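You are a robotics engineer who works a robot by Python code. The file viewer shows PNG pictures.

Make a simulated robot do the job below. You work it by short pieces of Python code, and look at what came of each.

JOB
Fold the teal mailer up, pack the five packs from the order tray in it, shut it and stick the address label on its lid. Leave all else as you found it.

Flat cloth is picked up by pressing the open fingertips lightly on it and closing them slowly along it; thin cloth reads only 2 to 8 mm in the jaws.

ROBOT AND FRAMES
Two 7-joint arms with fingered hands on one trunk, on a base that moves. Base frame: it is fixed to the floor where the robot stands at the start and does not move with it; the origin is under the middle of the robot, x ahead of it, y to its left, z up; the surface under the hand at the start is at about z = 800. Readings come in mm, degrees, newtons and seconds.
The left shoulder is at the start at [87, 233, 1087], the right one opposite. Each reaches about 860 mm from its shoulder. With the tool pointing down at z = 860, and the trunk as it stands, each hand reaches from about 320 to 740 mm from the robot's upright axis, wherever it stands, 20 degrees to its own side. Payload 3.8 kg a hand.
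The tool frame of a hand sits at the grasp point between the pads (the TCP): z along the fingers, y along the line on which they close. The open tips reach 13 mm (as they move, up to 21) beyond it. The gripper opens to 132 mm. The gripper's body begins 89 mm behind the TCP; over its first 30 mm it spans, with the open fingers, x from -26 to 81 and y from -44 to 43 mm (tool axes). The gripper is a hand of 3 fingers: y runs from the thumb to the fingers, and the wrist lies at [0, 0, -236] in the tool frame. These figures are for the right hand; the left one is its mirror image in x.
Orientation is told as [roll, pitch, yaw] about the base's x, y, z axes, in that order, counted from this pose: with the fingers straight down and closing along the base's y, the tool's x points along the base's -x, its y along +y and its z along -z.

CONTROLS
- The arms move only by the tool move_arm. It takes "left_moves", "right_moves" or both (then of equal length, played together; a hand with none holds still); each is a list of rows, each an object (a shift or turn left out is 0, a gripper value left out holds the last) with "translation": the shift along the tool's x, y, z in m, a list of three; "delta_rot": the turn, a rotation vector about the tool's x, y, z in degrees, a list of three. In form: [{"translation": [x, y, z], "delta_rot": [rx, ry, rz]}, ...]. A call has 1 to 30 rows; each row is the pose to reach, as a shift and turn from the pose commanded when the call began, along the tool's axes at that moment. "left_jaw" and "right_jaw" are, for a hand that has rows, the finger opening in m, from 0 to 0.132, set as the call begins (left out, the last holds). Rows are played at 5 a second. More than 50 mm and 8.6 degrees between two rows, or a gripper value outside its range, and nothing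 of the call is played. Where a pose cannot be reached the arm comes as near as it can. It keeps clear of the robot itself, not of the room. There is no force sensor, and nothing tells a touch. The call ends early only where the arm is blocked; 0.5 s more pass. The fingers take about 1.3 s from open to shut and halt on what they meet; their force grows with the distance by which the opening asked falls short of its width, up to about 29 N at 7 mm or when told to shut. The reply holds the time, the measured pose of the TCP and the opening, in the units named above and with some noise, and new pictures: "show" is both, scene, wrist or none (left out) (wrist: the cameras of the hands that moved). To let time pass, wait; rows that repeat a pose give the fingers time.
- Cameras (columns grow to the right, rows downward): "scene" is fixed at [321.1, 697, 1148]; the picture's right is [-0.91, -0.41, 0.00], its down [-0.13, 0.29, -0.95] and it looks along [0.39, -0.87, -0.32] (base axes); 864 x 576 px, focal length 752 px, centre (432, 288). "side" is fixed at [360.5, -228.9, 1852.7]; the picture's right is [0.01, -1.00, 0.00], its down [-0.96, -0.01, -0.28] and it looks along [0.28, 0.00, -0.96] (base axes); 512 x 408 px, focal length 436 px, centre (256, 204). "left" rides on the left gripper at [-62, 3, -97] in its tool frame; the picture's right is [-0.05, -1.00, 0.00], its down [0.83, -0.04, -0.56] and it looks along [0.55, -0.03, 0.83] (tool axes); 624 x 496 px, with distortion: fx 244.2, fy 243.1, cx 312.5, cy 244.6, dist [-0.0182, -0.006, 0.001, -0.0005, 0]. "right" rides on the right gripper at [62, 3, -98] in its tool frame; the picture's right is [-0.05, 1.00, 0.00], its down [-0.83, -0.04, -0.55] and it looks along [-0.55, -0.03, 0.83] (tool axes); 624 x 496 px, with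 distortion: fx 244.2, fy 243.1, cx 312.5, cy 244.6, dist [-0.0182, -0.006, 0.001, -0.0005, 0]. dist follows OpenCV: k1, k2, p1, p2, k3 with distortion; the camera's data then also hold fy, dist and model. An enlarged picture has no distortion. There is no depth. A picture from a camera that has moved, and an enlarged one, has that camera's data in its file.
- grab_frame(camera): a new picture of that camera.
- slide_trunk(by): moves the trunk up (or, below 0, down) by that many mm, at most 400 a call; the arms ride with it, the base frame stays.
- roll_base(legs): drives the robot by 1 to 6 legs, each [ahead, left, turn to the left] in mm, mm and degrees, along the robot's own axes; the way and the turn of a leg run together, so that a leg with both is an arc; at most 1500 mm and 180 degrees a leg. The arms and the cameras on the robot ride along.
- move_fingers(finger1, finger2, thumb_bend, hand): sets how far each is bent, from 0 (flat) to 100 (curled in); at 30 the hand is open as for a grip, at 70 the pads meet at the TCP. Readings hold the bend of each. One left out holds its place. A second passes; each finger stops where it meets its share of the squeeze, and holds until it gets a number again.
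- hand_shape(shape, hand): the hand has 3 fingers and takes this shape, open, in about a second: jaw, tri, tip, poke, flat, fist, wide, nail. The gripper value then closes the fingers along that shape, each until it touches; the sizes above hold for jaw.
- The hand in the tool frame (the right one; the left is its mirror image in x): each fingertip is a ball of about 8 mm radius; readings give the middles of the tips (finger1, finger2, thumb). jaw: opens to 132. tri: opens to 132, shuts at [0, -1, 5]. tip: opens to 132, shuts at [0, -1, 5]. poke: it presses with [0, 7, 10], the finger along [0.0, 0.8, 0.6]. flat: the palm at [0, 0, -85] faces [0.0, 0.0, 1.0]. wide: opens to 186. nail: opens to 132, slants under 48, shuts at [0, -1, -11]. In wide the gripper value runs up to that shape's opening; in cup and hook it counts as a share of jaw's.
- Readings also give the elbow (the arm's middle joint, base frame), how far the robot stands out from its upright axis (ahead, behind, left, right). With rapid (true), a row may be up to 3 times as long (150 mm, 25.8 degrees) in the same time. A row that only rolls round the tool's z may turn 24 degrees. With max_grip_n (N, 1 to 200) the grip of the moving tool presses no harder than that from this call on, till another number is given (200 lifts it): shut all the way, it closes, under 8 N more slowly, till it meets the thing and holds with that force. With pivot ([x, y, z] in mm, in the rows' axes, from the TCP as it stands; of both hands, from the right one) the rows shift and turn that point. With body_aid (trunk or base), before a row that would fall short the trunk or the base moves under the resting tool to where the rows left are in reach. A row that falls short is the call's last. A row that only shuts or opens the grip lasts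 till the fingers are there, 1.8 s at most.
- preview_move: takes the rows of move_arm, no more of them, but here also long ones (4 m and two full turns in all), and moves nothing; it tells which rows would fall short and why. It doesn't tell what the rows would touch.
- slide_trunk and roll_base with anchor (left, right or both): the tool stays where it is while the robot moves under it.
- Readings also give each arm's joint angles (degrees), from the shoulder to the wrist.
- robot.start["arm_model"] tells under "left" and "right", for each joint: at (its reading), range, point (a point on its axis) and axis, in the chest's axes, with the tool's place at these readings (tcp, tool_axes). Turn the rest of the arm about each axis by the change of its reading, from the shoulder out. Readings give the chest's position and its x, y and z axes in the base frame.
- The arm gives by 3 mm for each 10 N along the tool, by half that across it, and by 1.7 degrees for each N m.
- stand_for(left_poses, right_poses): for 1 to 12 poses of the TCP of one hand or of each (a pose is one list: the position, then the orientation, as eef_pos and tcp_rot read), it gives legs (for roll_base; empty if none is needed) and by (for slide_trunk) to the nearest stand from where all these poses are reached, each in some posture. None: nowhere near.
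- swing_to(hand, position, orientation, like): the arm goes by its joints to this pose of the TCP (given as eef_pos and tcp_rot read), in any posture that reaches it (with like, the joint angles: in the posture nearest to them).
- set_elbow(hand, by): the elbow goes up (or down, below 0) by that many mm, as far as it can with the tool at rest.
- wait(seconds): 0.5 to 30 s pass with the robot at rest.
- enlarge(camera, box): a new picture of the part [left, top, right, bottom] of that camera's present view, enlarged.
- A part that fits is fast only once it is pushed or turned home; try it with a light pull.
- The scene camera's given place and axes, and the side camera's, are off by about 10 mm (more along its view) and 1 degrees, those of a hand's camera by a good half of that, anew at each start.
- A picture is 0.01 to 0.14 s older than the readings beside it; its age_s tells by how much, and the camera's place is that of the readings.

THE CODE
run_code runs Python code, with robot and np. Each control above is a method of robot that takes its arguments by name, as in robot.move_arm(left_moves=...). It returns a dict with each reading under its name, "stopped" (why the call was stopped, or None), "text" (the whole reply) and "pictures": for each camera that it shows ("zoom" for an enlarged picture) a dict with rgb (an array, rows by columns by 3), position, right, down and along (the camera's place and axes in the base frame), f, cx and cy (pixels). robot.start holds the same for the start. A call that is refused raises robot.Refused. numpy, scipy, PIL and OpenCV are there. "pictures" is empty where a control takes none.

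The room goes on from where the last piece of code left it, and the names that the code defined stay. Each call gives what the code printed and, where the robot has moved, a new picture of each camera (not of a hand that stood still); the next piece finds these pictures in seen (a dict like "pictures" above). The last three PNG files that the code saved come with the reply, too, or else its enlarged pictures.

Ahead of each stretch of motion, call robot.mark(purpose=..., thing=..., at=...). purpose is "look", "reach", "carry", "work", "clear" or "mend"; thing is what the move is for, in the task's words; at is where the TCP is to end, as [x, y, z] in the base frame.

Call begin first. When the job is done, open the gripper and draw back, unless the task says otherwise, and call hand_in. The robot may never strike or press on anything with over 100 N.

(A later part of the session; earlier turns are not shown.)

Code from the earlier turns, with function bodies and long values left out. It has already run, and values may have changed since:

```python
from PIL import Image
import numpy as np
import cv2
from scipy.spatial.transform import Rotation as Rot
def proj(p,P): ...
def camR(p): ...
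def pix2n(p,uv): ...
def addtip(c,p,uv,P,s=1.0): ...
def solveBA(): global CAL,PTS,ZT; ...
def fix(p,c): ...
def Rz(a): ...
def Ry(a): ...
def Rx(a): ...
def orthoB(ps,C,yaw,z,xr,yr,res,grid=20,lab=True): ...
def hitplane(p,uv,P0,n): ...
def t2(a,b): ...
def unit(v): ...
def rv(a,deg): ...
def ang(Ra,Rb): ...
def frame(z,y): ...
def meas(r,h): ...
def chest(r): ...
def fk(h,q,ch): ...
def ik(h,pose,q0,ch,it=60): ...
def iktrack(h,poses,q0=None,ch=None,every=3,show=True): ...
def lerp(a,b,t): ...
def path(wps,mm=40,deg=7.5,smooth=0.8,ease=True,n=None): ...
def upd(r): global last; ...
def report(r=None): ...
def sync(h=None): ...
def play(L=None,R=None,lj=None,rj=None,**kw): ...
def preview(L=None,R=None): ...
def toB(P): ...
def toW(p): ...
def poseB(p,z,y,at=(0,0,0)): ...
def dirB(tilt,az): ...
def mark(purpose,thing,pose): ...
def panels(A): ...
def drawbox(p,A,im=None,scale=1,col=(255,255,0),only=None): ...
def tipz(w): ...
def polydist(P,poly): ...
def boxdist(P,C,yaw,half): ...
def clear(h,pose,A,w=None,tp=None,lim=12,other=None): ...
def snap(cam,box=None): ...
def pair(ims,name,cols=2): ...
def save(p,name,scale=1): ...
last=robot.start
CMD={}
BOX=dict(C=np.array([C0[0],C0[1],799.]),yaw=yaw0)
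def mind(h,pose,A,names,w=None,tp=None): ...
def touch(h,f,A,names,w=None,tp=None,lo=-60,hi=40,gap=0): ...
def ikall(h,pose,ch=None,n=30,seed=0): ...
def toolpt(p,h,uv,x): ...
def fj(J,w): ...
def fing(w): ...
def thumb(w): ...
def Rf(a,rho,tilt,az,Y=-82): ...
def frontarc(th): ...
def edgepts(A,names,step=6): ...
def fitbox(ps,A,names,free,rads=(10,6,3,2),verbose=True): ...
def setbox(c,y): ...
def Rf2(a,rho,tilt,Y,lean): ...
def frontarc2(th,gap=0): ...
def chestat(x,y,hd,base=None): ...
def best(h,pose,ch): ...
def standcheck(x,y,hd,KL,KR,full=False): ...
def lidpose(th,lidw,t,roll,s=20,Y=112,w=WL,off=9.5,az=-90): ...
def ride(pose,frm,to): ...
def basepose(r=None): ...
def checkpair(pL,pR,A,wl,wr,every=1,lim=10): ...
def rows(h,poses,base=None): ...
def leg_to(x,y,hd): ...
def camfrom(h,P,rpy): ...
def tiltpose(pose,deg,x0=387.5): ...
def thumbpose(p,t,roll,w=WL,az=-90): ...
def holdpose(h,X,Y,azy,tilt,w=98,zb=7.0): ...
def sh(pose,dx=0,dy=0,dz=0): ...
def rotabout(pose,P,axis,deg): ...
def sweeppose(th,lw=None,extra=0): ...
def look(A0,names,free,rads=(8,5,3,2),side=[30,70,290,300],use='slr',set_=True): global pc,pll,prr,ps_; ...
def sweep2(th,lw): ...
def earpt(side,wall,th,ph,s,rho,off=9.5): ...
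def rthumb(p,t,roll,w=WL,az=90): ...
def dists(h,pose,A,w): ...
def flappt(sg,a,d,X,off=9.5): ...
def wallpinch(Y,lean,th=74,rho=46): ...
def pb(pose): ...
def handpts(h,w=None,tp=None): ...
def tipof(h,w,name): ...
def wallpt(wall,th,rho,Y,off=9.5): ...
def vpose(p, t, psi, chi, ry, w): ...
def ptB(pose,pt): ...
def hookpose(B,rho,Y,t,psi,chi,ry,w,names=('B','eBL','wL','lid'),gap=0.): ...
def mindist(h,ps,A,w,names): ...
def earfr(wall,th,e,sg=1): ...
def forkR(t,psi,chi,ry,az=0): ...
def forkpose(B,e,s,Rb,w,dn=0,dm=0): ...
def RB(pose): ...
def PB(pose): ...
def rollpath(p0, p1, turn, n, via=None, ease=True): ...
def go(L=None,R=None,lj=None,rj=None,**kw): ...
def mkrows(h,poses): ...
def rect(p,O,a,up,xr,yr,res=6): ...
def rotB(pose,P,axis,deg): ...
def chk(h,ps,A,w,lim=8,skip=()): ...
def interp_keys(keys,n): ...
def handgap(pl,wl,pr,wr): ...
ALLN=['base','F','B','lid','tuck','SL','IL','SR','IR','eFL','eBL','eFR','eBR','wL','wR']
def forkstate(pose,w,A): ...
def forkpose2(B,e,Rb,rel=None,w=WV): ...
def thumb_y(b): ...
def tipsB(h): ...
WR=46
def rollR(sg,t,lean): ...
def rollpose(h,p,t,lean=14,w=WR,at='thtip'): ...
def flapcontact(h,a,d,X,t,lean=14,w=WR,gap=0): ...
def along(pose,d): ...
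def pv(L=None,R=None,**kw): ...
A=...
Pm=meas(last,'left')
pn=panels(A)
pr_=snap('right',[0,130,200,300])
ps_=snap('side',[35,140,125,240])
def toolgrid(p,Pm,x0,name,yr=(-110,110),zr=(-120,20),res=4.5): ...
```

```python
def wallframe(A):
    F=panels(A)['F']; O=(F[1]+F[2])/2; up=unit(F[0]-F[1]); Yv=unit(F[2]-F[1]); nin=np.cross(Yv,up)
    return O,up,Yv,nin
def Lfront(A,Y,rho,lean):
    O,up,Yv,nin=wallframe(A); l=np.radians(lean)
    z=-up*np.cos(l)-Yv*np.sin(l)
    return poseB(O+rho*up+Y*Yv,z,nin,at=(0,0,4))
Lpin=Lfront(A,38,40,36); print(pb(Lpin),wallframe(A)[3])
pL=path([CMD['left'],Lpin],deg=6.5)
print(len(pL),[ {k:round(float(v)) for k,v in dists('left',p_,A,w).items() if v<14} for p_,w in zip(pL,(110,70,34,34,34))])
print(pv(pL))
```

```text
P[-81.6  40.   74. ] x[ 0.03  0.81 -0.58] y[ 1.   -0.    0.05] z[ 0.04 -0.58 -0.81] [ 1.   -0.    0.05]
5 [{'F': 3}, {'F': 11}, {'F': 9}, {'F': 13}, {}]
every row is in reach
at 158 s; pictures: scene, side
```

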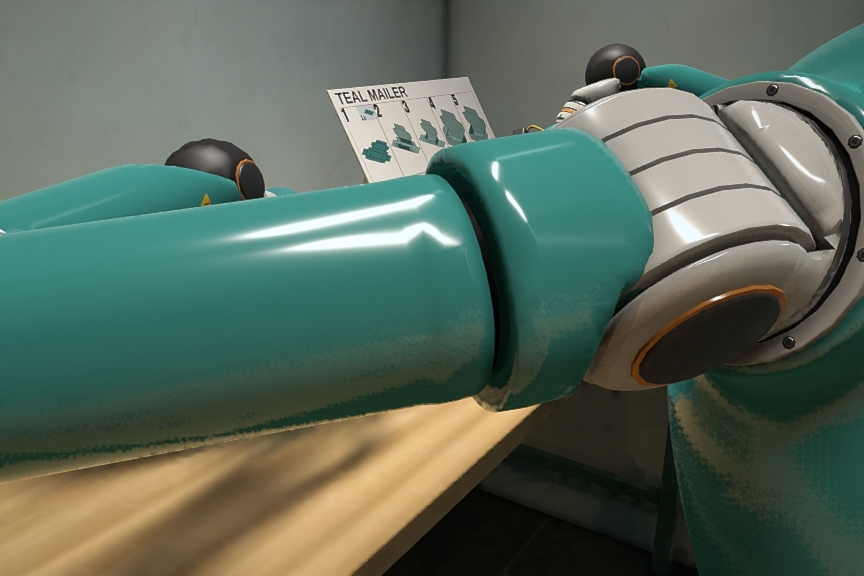

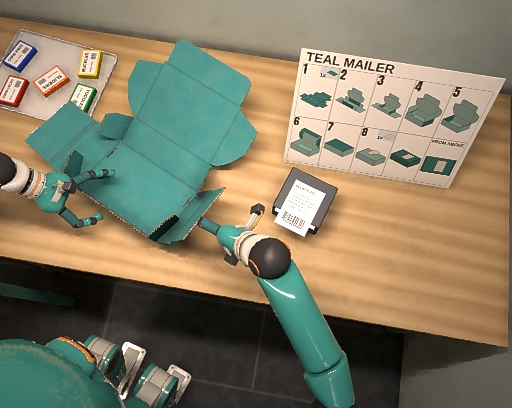

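```python
Lpin=Lfront(dict(A,tilt=-8.5),38,40,36)
pL=path([CMD['left'],Lpin],deg=6.5)
mark('mend','front wall of the mailer',Lpin)
r=go(pL,lj=26)
print(r['left_shape'],r['left_bend'],r['left_fingertips'],r['left_grip_width'])
A=look(A,ALLN,['x','y','yaw','tilt','roll','F','B','SL','SR','eFL','eBL','eFR'],rads=(14,9,5,3,2),use='slr',side=[10,30,300,290])
print(tipsB('left'))
```

```text
wide [51.0, 53.0, 42.0] [[-12.2, 39.4, 5.6], [12.4, 36.4, 5.2], [-0.2, -60.1, 3.7]] 74.4
fit [708.8  66.3 799. ] -34.28 {'F': 75.8, 'B': 37.6, 'lid': -1.0, 'eBL': 66.0, 'eFL': 66.0, 'eBR': 75.0, 'eFR': 78.5, 'SR': 54.2, 'IR': 7.2, 'SL': 25.7, 'IL': 0.0, 'tilt': -14.4, 'tiltx': 82.0, 'roll': 0.6, 'rolly': 126.0, 'dz': 0.0} inl 573 of 669
[array([-44.9,  22.4,  73.5]), array([-47. ,  42.6,  59.3]), array([-143.7,   31.5,   59.1])]
at 160 s; pictures: scene, left, side, a.png, b.png
```

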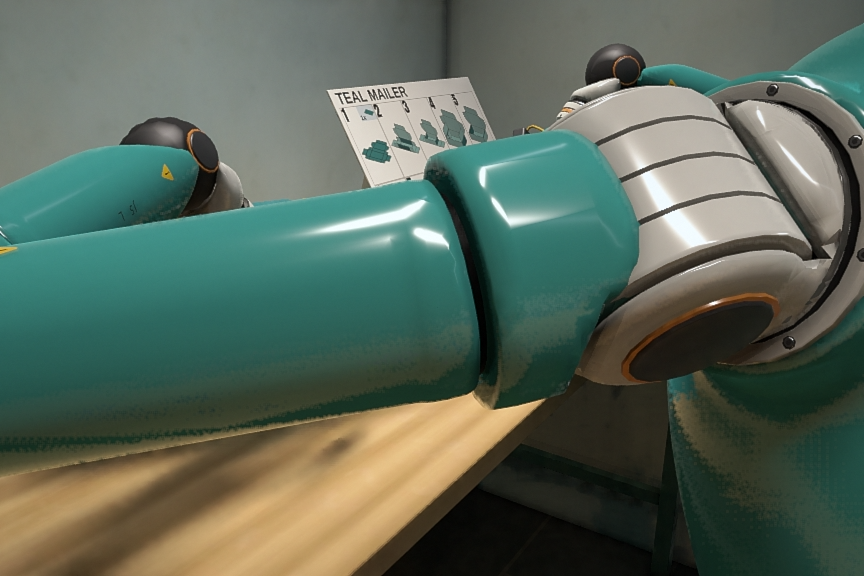

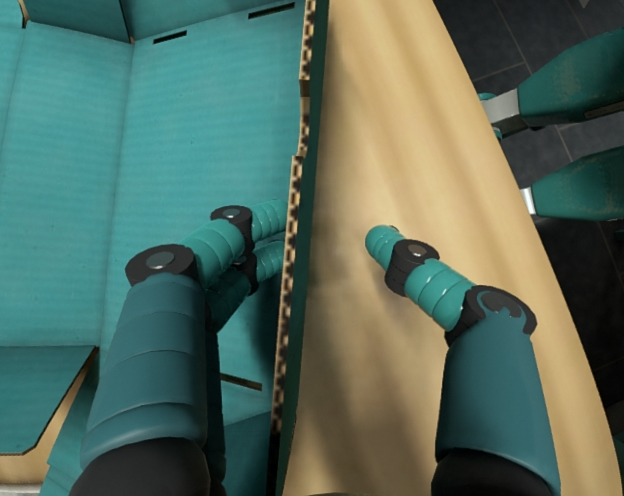

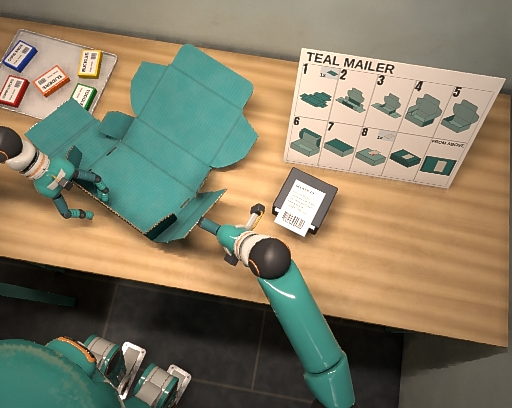

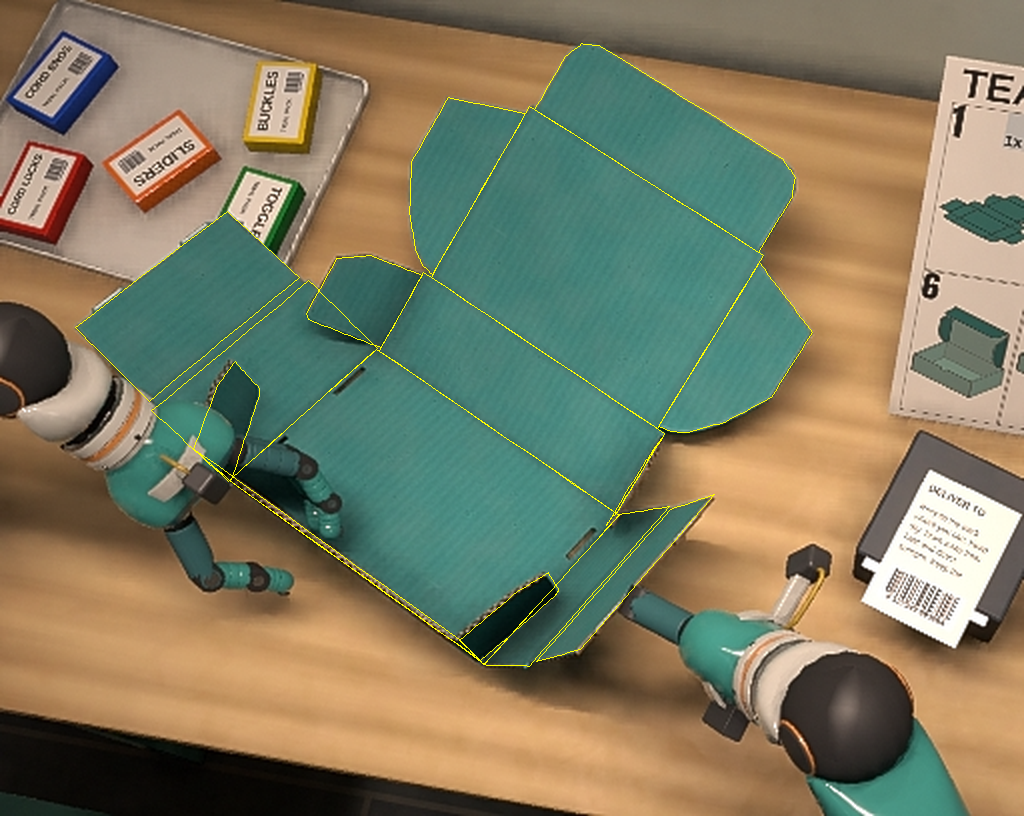

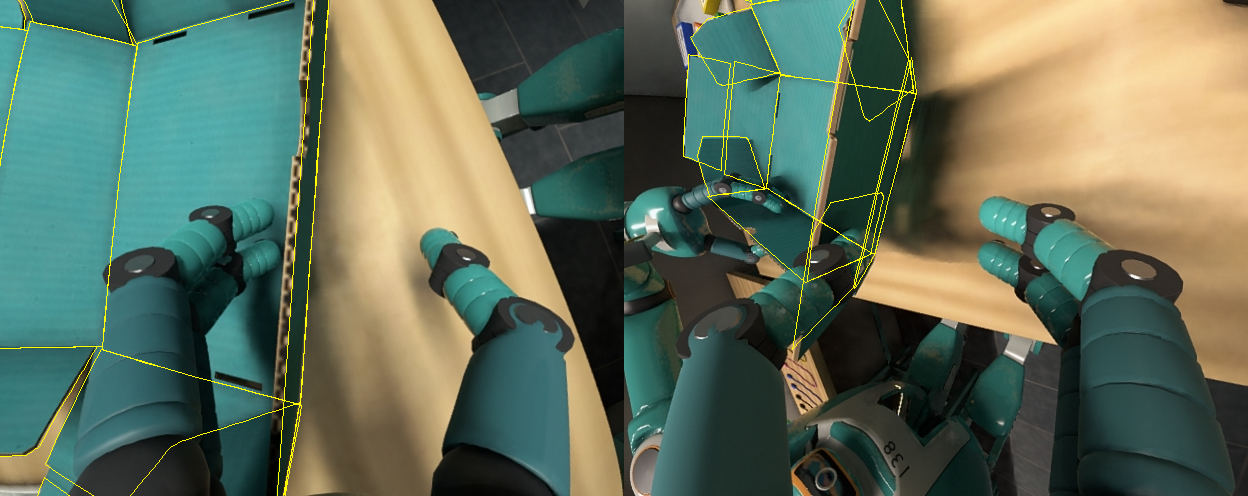

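```python
Lpin=Lfront(dict(A,tilt=-12.5),37,31,36); print(pb(Lpin),pb(CMD['left']))
r=go([lerp(CMD['left'],Lpin,0.5),Lpin]+[Lpin]*4,lj=0)
print(r['left_shape'],r['left_bend'],r['left_fingertips'],r['left_grip_width'])
A=look(A,ALLN,['x','y','yaw','tilt','roll','F','B','SL','SR','eFL','eBL','eFR'],rads=(10,5,3,2),use='slr',side=[10,30,300,290])
print(tipsB('left'))
```

```text
P[-79.3  39.   70.4] x[ 0.02  0.81 -0.58] y[ 1.   -0.    0.03] z[ 0.02 -0.58 -0.81] P[-83.1  35.   68.1] x[ 0.03  0.81 -0.58] y[1.   0.02 0.09] z[ 0.08 -0.58 -0.81]
wide [72.0, 72.0, 69.0] [[-11.8, 4.6, 5.3], [11.0, 4.0, 5.0], [-0.3, -10.1, 3.1]] 0.0
fit [705.5  71.2 799. ] -33.8 {'F': 73.0, 'B': 37.8, 'lid': -1.0, 'eBL': 66.3, 'eFL': 65.7, 'eBR': 75.0, 'eFR': 75.9, 'SR': 53.2, 'IR': 7.2, 'SL': 25.8, 'IL': 0.0, 'tilt': -15.5, 'tiltx': 82.0, 'roll': 0.6, 'rolly': 126.0, 'dz': 0.0} inl 562 of 650
[array([-70.4,  24. ,  73. ]), array([-70.4,  42.7,  60. ]), array([-84.8,  34.8,  67.6])]
at 162 s; pictures: scene, left, side, a.png, b.png
```

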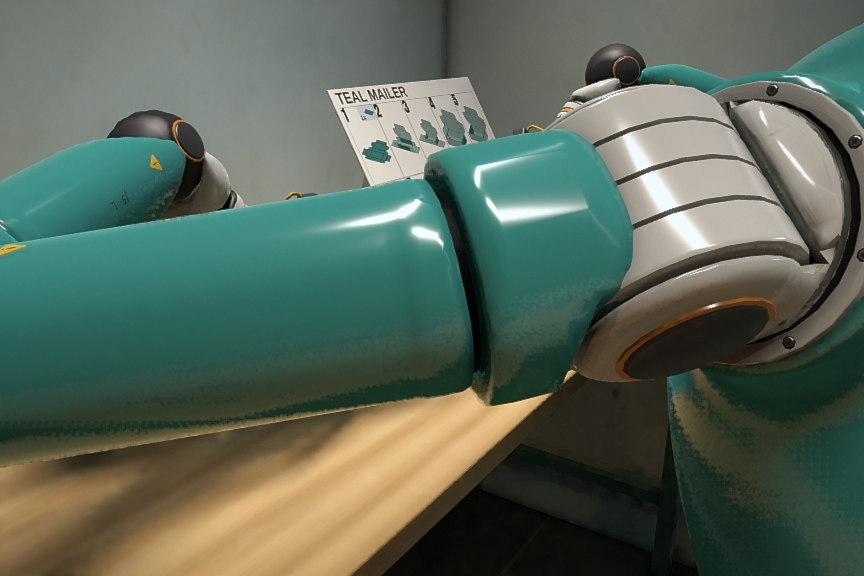

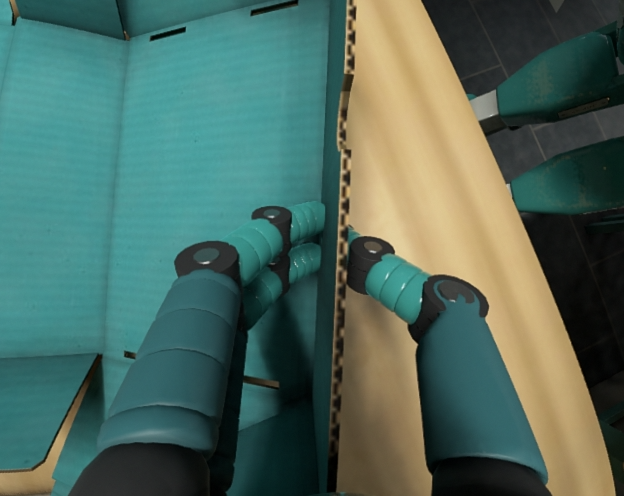

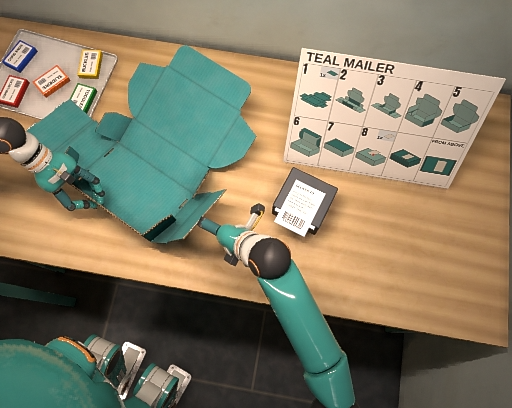

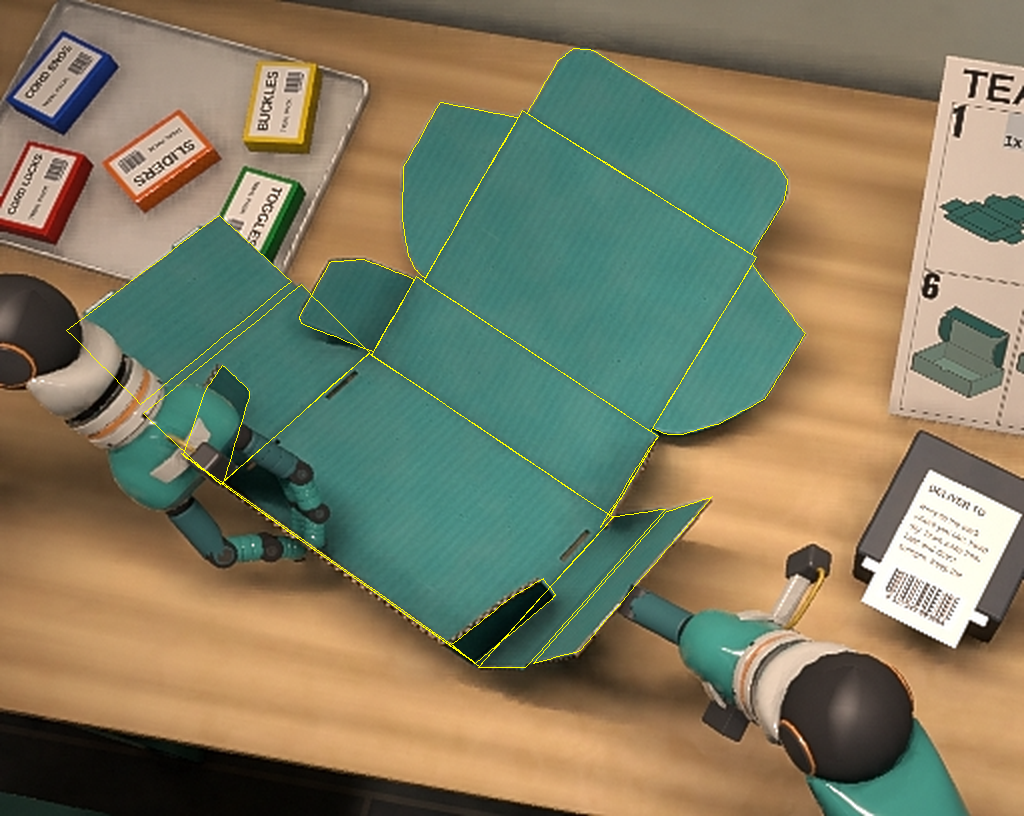

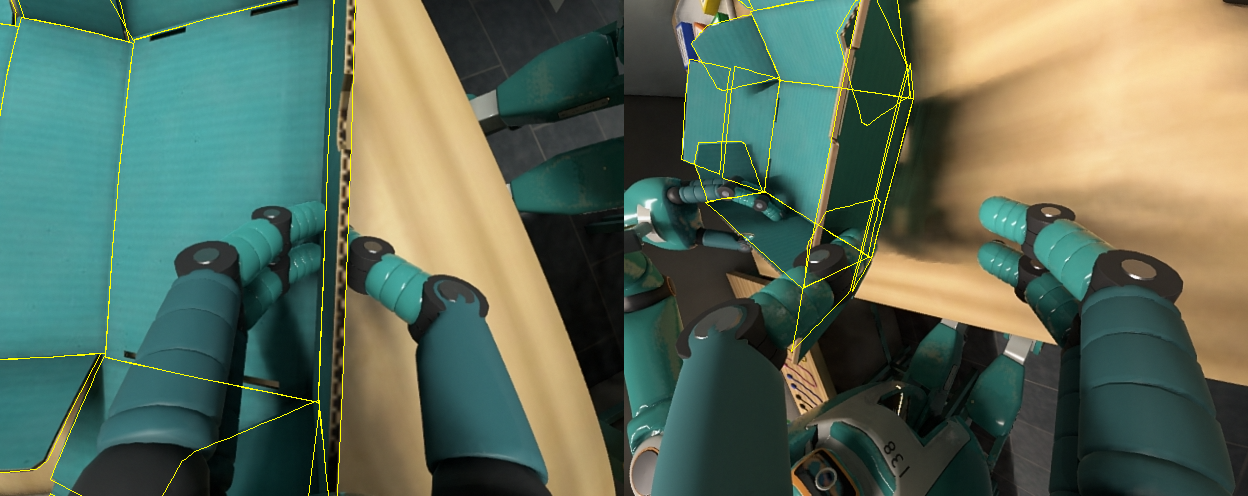

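```python
def boxT(C,yaw,tilt):
    R=Rz(yaw); Rt=Ry(-tilt); h=np.array([82,0,1.5])
    return C+R@(h-Rt@h), R@Rt
print((boxT(BOX['C'],BOX['yaw'],A['tilt'])[0]+boxT(BOX['C'],BOX['yaw'],A['tilt'])[1]@np.array([-82,126,1.5])), toW(panels(A)['base'][3]))
C0_,y0_,t0_=BOX['C'].copy(),BOX['yaw'],A['tilt']
P0,R0=boxT(C0_,y0_,t0_); Lloc=(R0.T@(CMD['left'][0]-P0),R0.T@CMD['left'][1])
C1_=np.array([662,22,799.]); y1_=-22
pL=[]; states=[]
n=13
for i in range(1,n+1):
    ut=min(1,i/5); ut=0.5*ut+0.5*(3*ut*ut-2*ut**3); u=max(0,(i-3)/(n-3)); u=3*u*u-2*u**3
    tl=t0_*(1-ut)+(-1.2*ut if i<n-1 else (-0.5 if i==n-1 else 0.3))
    C=C0_*(1-u)+C1_*u; y=y0_*(1-u)+y1_*u
    P,R=boxT(C,y,tl); p_=(P+R@Lloc[0],R@Lloc[1]@Rx(-0*ut)); pL.append(p_); states.append((C,y,tl))
setbox(C1_,y1_)
Af=dict(A,tilt=0,roll=0,F=74,B=38,SR=38,IR=0,SL=26,eBR=73,eFR=70)
def Rear(B,e,s,rho,g,A=None):
    O,a,up,m=earfr('B',B,e,-1); g=np.radians(g)
    return poseB(O+s*a+rho*up,-(np.cos(g)*up+np.sin(g)*a),m,at=(0,0,4))
Re0=Rear(38,73,52,50,47); Re1=Rear(92,90,52,50,38)
print(pb(Re0),pb(Re1),pb(pL[-1]))
for p_ in (Re0,Re1): print(np.round(ik('right',p_,np.array(last['right_joint angles']),chest(last))[0]),ik('right',p_,np.array(last['right_joint angles']),chest(last))[1])
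print(chk('right',[Re0],Af,50,25),chk('right',[Re1],dict(Af,B=92,eBR=90),0,25))
hovE=along(Re0,-60)
r0=CMD['right']; rA=(r0[0]+Rz(y0_)@np.array([0,-42,-2]),r0[1]); rB=(r0[0]+Rz(y0_)@np.array([0,-62,30]),r0[1])
rC=(rB[0]+np.array([0,0,42])+0.3*(hovE[0]-rB[0])*np.array([1,1,0]),lerp(r0,hovE,0.35)[1])
pR=path([r0,rA,rB,rC,hovE],n=n)
for i,(p_,(C,y,tl)) in enumerate(zip(pR,states)):
    setbox(C,y); o=chk('right',[p_],dict(Af,tilt=tl,SR=38),50,22); o2=chk('left',[pL[i]],dict(Af,tilt=tl),0,12,skip=('F',))
    print(i,PB(p_).round(0),o,o2)
setbox(C0_,y0_)
print(pv(pL,pR))
```

```text
[712.38 218.19 844.3 ] [712.38 218.19 844.3 ]
P[  91.2 -139.1   75.4] x[ 0.98  0.2  -0.06] y[ 0.18 -0.96 -0.23] z[-0.11  0.21 -0.97] P[  25.7 -123.    52.7] x[0.77 0.   0.64] y[ 0. -1.  0.] z[ 0.64  0.   -0.77] P[-86.4  37.5  25.5] x[ 0.18  0.81 -0.55] y[ 0.95 -0.01  0.3 ] z[ 0.24 -0.58 -0.78]
[108.  43. -64.  64. -82.  93. -60.] 0.07224092838469318
[  99.   53.  -72.  124. -138.   89.    0.] 0.1041135993986055
{'eBR': (22.6, 0), 'SR': (10.1, 0), 'IR': (13.6, 0)} {'eFR': (6.6, 0), 'eBR': (-1.5, 0), 'SR': (16.0, 0), 'IR': (23.5, 0)}
0 [  23. -256.  121.] {'IR': (20.1, 0)} {'base': (6.8, 0)}
1 [  23. -274.  125.] {} {'base': (6.8, 0)}
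2 [  24. -287.  134.] {} {'base': (6.8, 0)}
3 [  26. -292.  146.] {} {'base': (6.8, 0)}
4 [  28. -286.  159.] {} {'base': (6.8, 0)}
5 [  32. -271.  171.] {} {'base': (6.8, 0)}
6 [  37. -253.  176.] {} {'base': (6.8, 0)}
7 [  44. -232.  175.] {} {'base': (6.8, 0)}
8 [  53. -211.  169.] {} {'base': (6.8, 0)}
9 [  64. -192.  160.] {} {'base': (6.8, 0)}
10 [  77. -174.  149.] {} {'base': (6.8, 0)}
11 [  90. -159.  139.] {} {'base': (6.8, 0), 'table': (11.2, 0)}
12 [  98. -152.  134.] {} {'base': (6.8, 0), 'table': (9.0, 0)}
every row is in reach
at 162 s; pictures: scene, side
```

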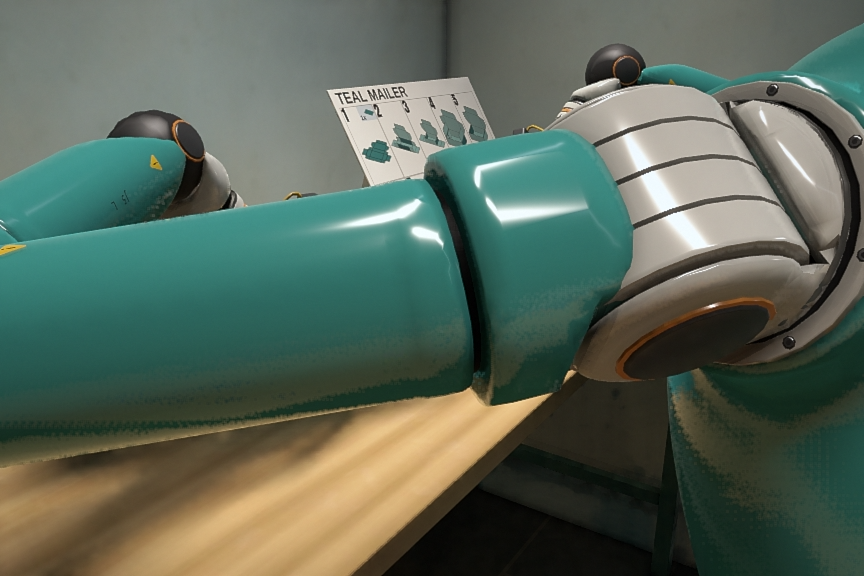

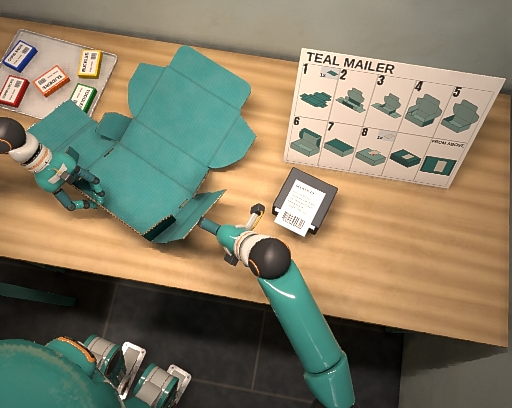

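```python
setbox(C1_,y1_)
Re0=Rear(38,73,46,50,38); Re1=Rear(92,90,46,50,28)
print(np.round(ik('right',Re0,np.array(last['right_joint angles']),chest(last))[0]),chk('right',[Re0],Af,50,25),chk('right',[Re1],dict(Af,B=92,F=90,eBR=90,eFR=66,SR=12),0,25))
hovE=along(Re0,-58)
rC=(rB[0]+np.array([0,0,42])+0.3*(hovE[0]-rB[0])*np.array([1,1,0]),lerp(r0,hovE,0.35)[1])
pR=path([r0,rA,rB,rC,hovE],n=n)
print(chk('right',pR[6:],Af,50,25)); s_=pv(pL,pR); print(s_)
if s_.startswith('every'):
    mark('mend','teal mailer: lay it flat and draw it back to its place',pL[-1])
    r=go(pL,pR,rj=44)
    A=look(Af,ALLN,['x','y','yaw','F','B','SL','SR','eFL','eBL','eFR','eBR'],rads=(16,10,5,3,2),use='slr',side=[10,30,300,290])
    print(tipsB('left'),tipsB('right'))
```

```text
[114.  35. -74.  44. -73.  99. -70.] {'eBR': (22.6, 0), 'SR': (9.3, 0), 'IR': (14.6, 0)} {'lid': (22.1, 0), 'eFR': (12.1, 0), 'eBR': (-1.5, 0), 'wR': (20.8, 0)}
{}
every row is in reach
fit [661.9  23.1 799. ] -22.52 {'F': 73.7, 'B': 37.2, 'lid': -1.0, 'eBL': 65.9, 'eFL': 67.0, 'eBR': 71.1, 'eFR': 66.2, 'SR': 39.2, 'IR': 0.0, 'SL': 28.8, 'IL': 0.0, 'tilt': 0.0, 'tiltx': 82.0, 'roll': 0.0, 'rolly': 126.0, 'dz': 0.0} inl 460 of 566
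[array([-79.4,  45. ,  31.6]), array([-93. ,  26.7,  32.7]), array([-94.6,  40.4,  23.2])] [array([  90.3, -172.7,  127.4]), array([ 113.2, -181.5,  126.6]), array([ 124.2, -120.4,  130.6])]
at 165 s; pictures: scene, right, left, side, a.png, b.png
```

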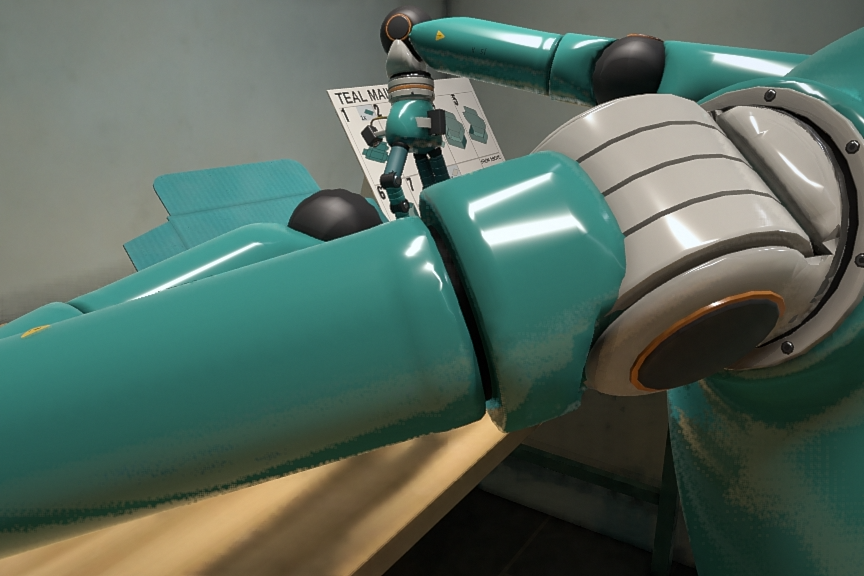

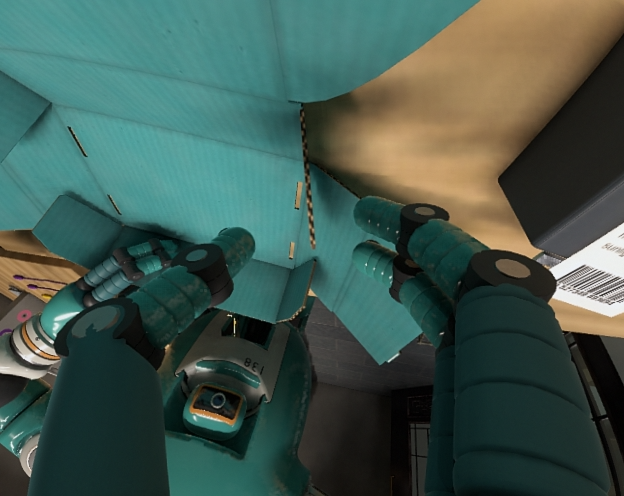

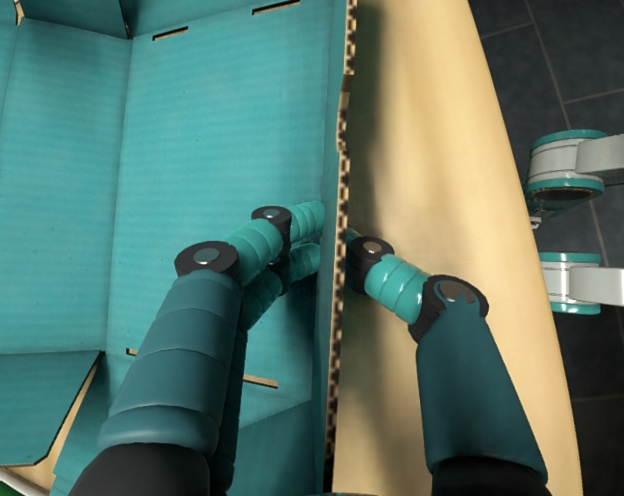

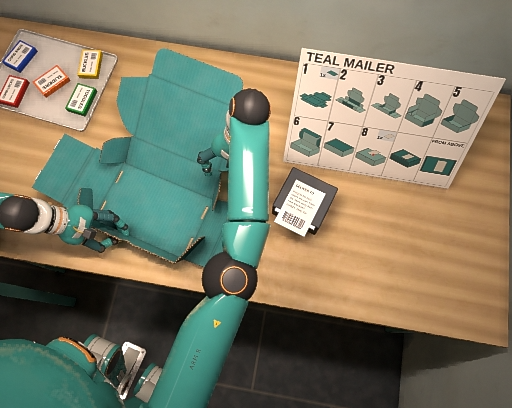

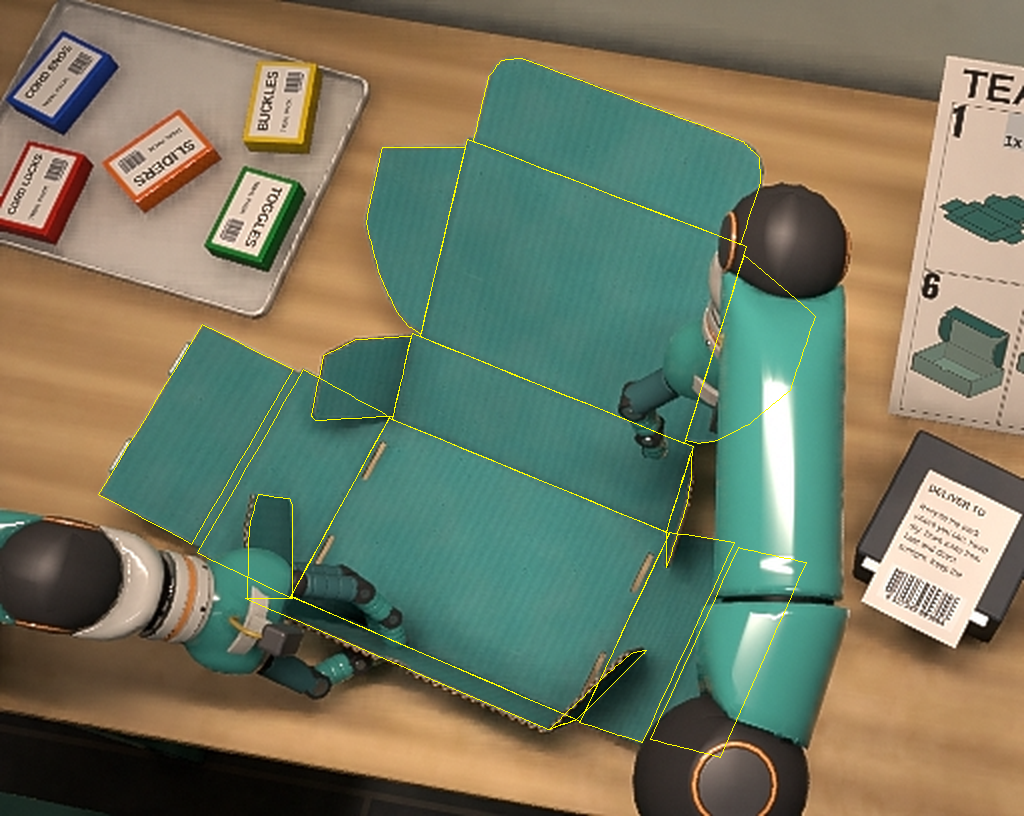

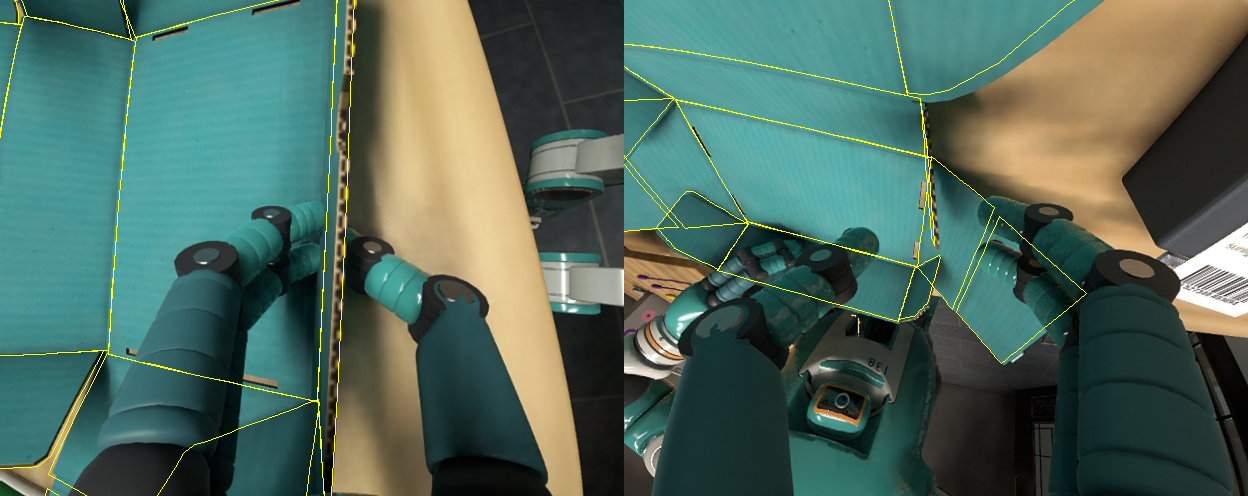

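```python
print(last['text'][:420]); print(pb(meas(last,'left')),pb(CMD['left']))
A={k:v for k,v in A.items() if k not in('tilt','tiltx','roll','rolly','dz')}
Re0=Rear(A['B'],A['eBR'],46,50,38)
pR=path([CMD['right'],Re0],mm=20); print(chk('right',pR,A,36,20))
```

```text
t: 165.2
left_eef_pos: [594.9, 89.3, 824.5]
left_tcp_rot: [21.4, -33.5, -124.7]
left_grip_width: 0.0
left_shape: wide
left_bend: [72.0, 72.0, 69.0]
left_fingertips: [[-11.8, 4.6, 5.3], [11.0, 4.0, 5.0], [0.2, -8.6, 3.0]]
left_joint angles: [62.6, 70.1, -40.3, 137.6, -113.5, 59.7, -104.7]
left_elbow: [623.9, 533.3, 977.1]
right_eef_pos: [709.1, -157.1, 923.7]
right_tcp_rot: [-13.8, -12.6, 171.8]
right_grip_width: 43.9
P[-87.3  35.5  25.5] x[-0.59 -0.81  0.07] y[ 0.69 -0.45  0.56] z[-0.42  0.38  0.83] P[-86.3  35.8  25.5] x[ 0.18  0.82 -0.55] y[ 0.95 -0.    0.3 ] z[ 0.24 -0.58 -0.78]
{'eBR': (14.8, 1), 'SR': (11.8, 3), 'IR': (16.8, 3)}
at 165 s; pictures: none, as the robot has not moved
```

```python
R0=np.diag([-1.,1,-1])
print(pb(meas(last,'left')),'\n',pb(CMD['left']),'\n',pb(meas(last,'right')),'\n',pb(CMD['right']))
assert np.abs(meas(last,'left')[1]-CMD['left'][1]).max()<0.05
mark('reach','back wall by its right ear',Re0)
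r=go(None,pR,rj=26)
r=go(None,[Re0],rj=0)
print(r['right_grip_width'],r['right_fingertips'])
A=look(A,ALLN,['x','y','yaw','F','B','SR','eFR','eBR'],rads=(6,3,2),use='slr',side=[10,30,300,290])
```

```text
P[-87.3  35.5  25.5] x[ 0.18  0.82 -0.55] y[0.95 0.   0.3 ] z[ 0.25 -0.58 -0.78] 
 P[-86.3  35.8  25.5] x[ 0.18  0.82 -0.55] y[ 0.95 -0.    0.3 ] z[ 0.24 -0.58 -0.78] 
 P[ 112.6 -148.3  124.7] x[ 0.95  0.24 -0.22] y[ 0.19 -0.95 -0.23] z[-0.26  0.18 -0.95] 
 P[ 112.2 -147.5  125.8] x[ 0.95  0.24 -0.21] y[ 0.19 -0.95 -0.23] z[-0.26  0.18 -0.95]
0.0 [[12.4, 6.2, 5.5], [-12.2, 5.4, 5.4], [0.4, -8.6, 3.5]]
fit [662.   23.3 799. ] -22.5 {'F': 74.0, 'B': 37.2, 'lid': -1.0, 'eBL': 65.9, 'eFL': 67.0, 'eBR': 72.6, 'eFR': 66.7, 'SR': 38.6, 'IR': 0.0, 'SL': 28.8, 'IL': 0.0} inl 443 of 530
at 168 s; pictures: scene, right, side, a.png, b.png
```

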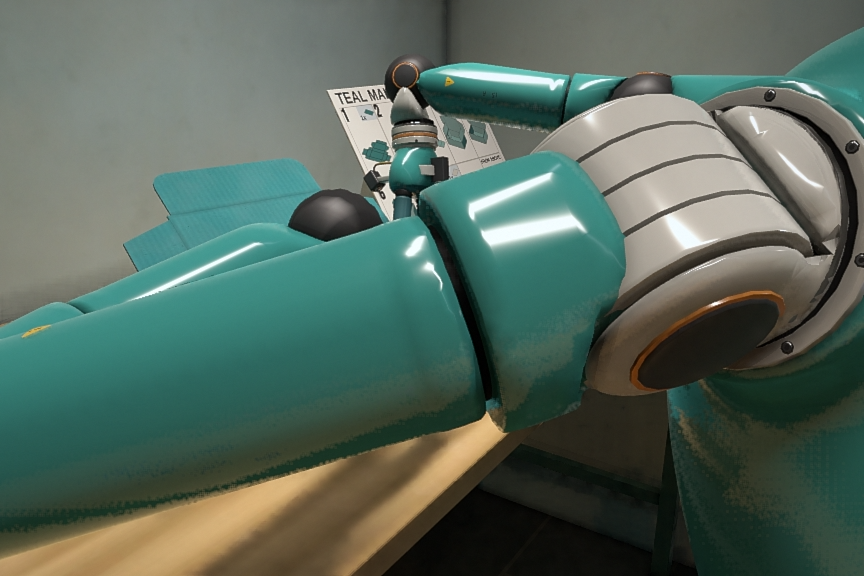

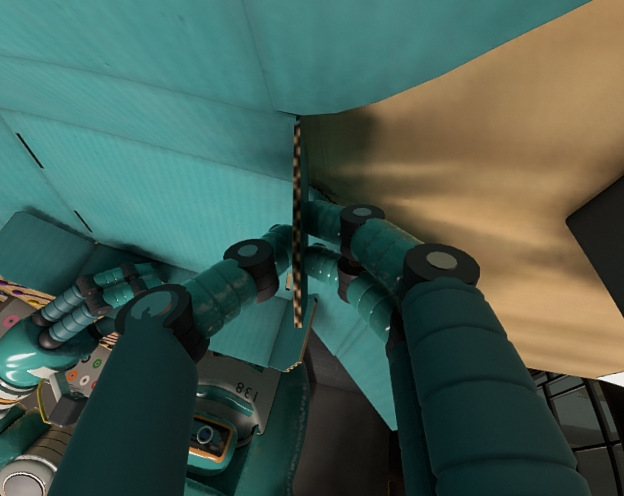

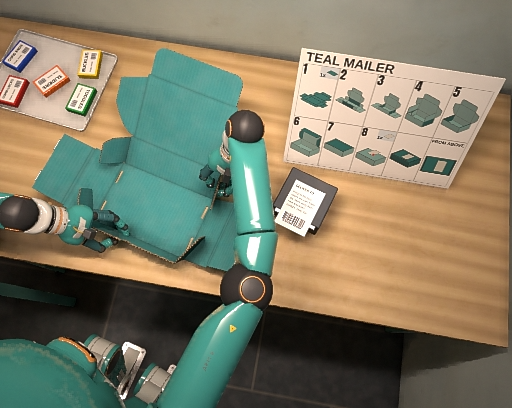

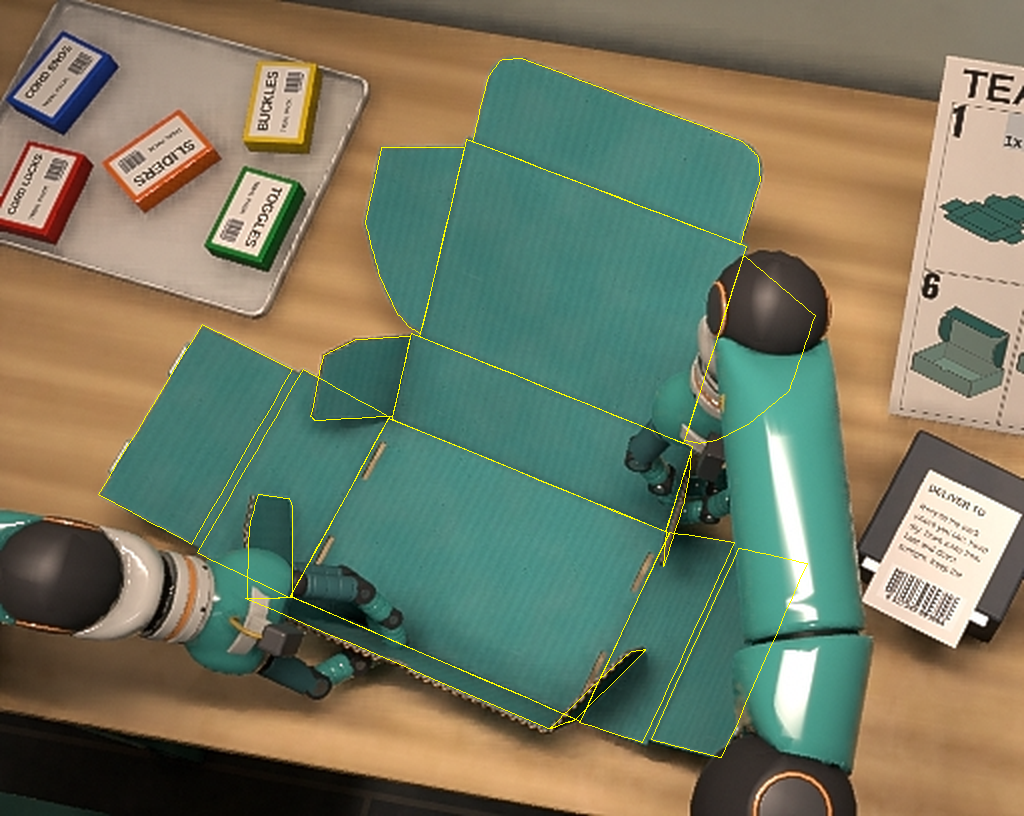

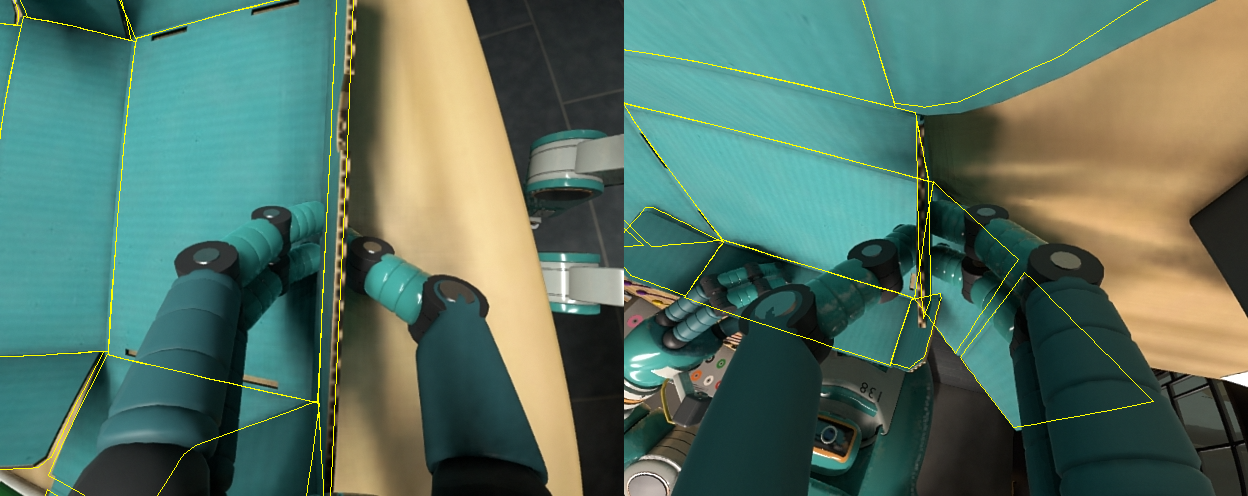

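```python
B0,e0=A['B'],71.1
us=np.linspace(0,1,11)[1:]; us=0.6*us+0.4*(3*us**2-2*us**3)
st=[(B0+(91.5-B0)*u,e0+(90-e0)*min(1,u*1.4),38-6*u) for u in us]
pR=[sh(Rear(B,e,46,50,g),0,0,-0.8*u) for (B,e,g),u in zip(st,us)]
print(max(np.degrees(Rot.from_matrix(a[1].T@b[1]).magnitude()) for a,b in zip([CMD['right']]+pR,pR)))
print(chk('right',pR,[dict(A,B=B,eBR=e) for B,e,g in st],0,18)); s_=pv(None,pR); print(s_)
if s_.startswith('every'):
    mark('work','back wall of the mailer',pR[-1])
    r=go(None,pR)
    print(r['right_grip_width'],r['right_fingertips'])
    A=look(dict(A,B=90,eBR=90,SL=12,lid=-3),ALLN,['x','y','yaw','F','B','lid','SL','SR','eFR','eBR','eBL','eFL'],rads=(12,8,5,3,2),use='slr',side=[10,30,300,290])
```

```text
6.569649697720844
{'eBR': (-1.5, 9), 'eFR': (15.8, 9), 'SR': (17.1, 9)}
every row is in reach
0.0 [[12.4, 6.2, 5.5], [-12.2, 5.4, 5.4], [-0.3, -7.8, 2.4]]
fit [659.8  22.  799. ] -23.13 {'F': 75.1, 'B': 90.4, 'lid': -2.3, 'eBL': 63.7, 'eFL': 65.4, 'eBR': 94.5, 'eFR': 66.5, 'SR': 37.9, 'IR': 0.0, 'SL': 9.0, 'IL': 0.0} inl 411 of 471
at 170 s; pictures: scene, right, side, a.png, b.png
```

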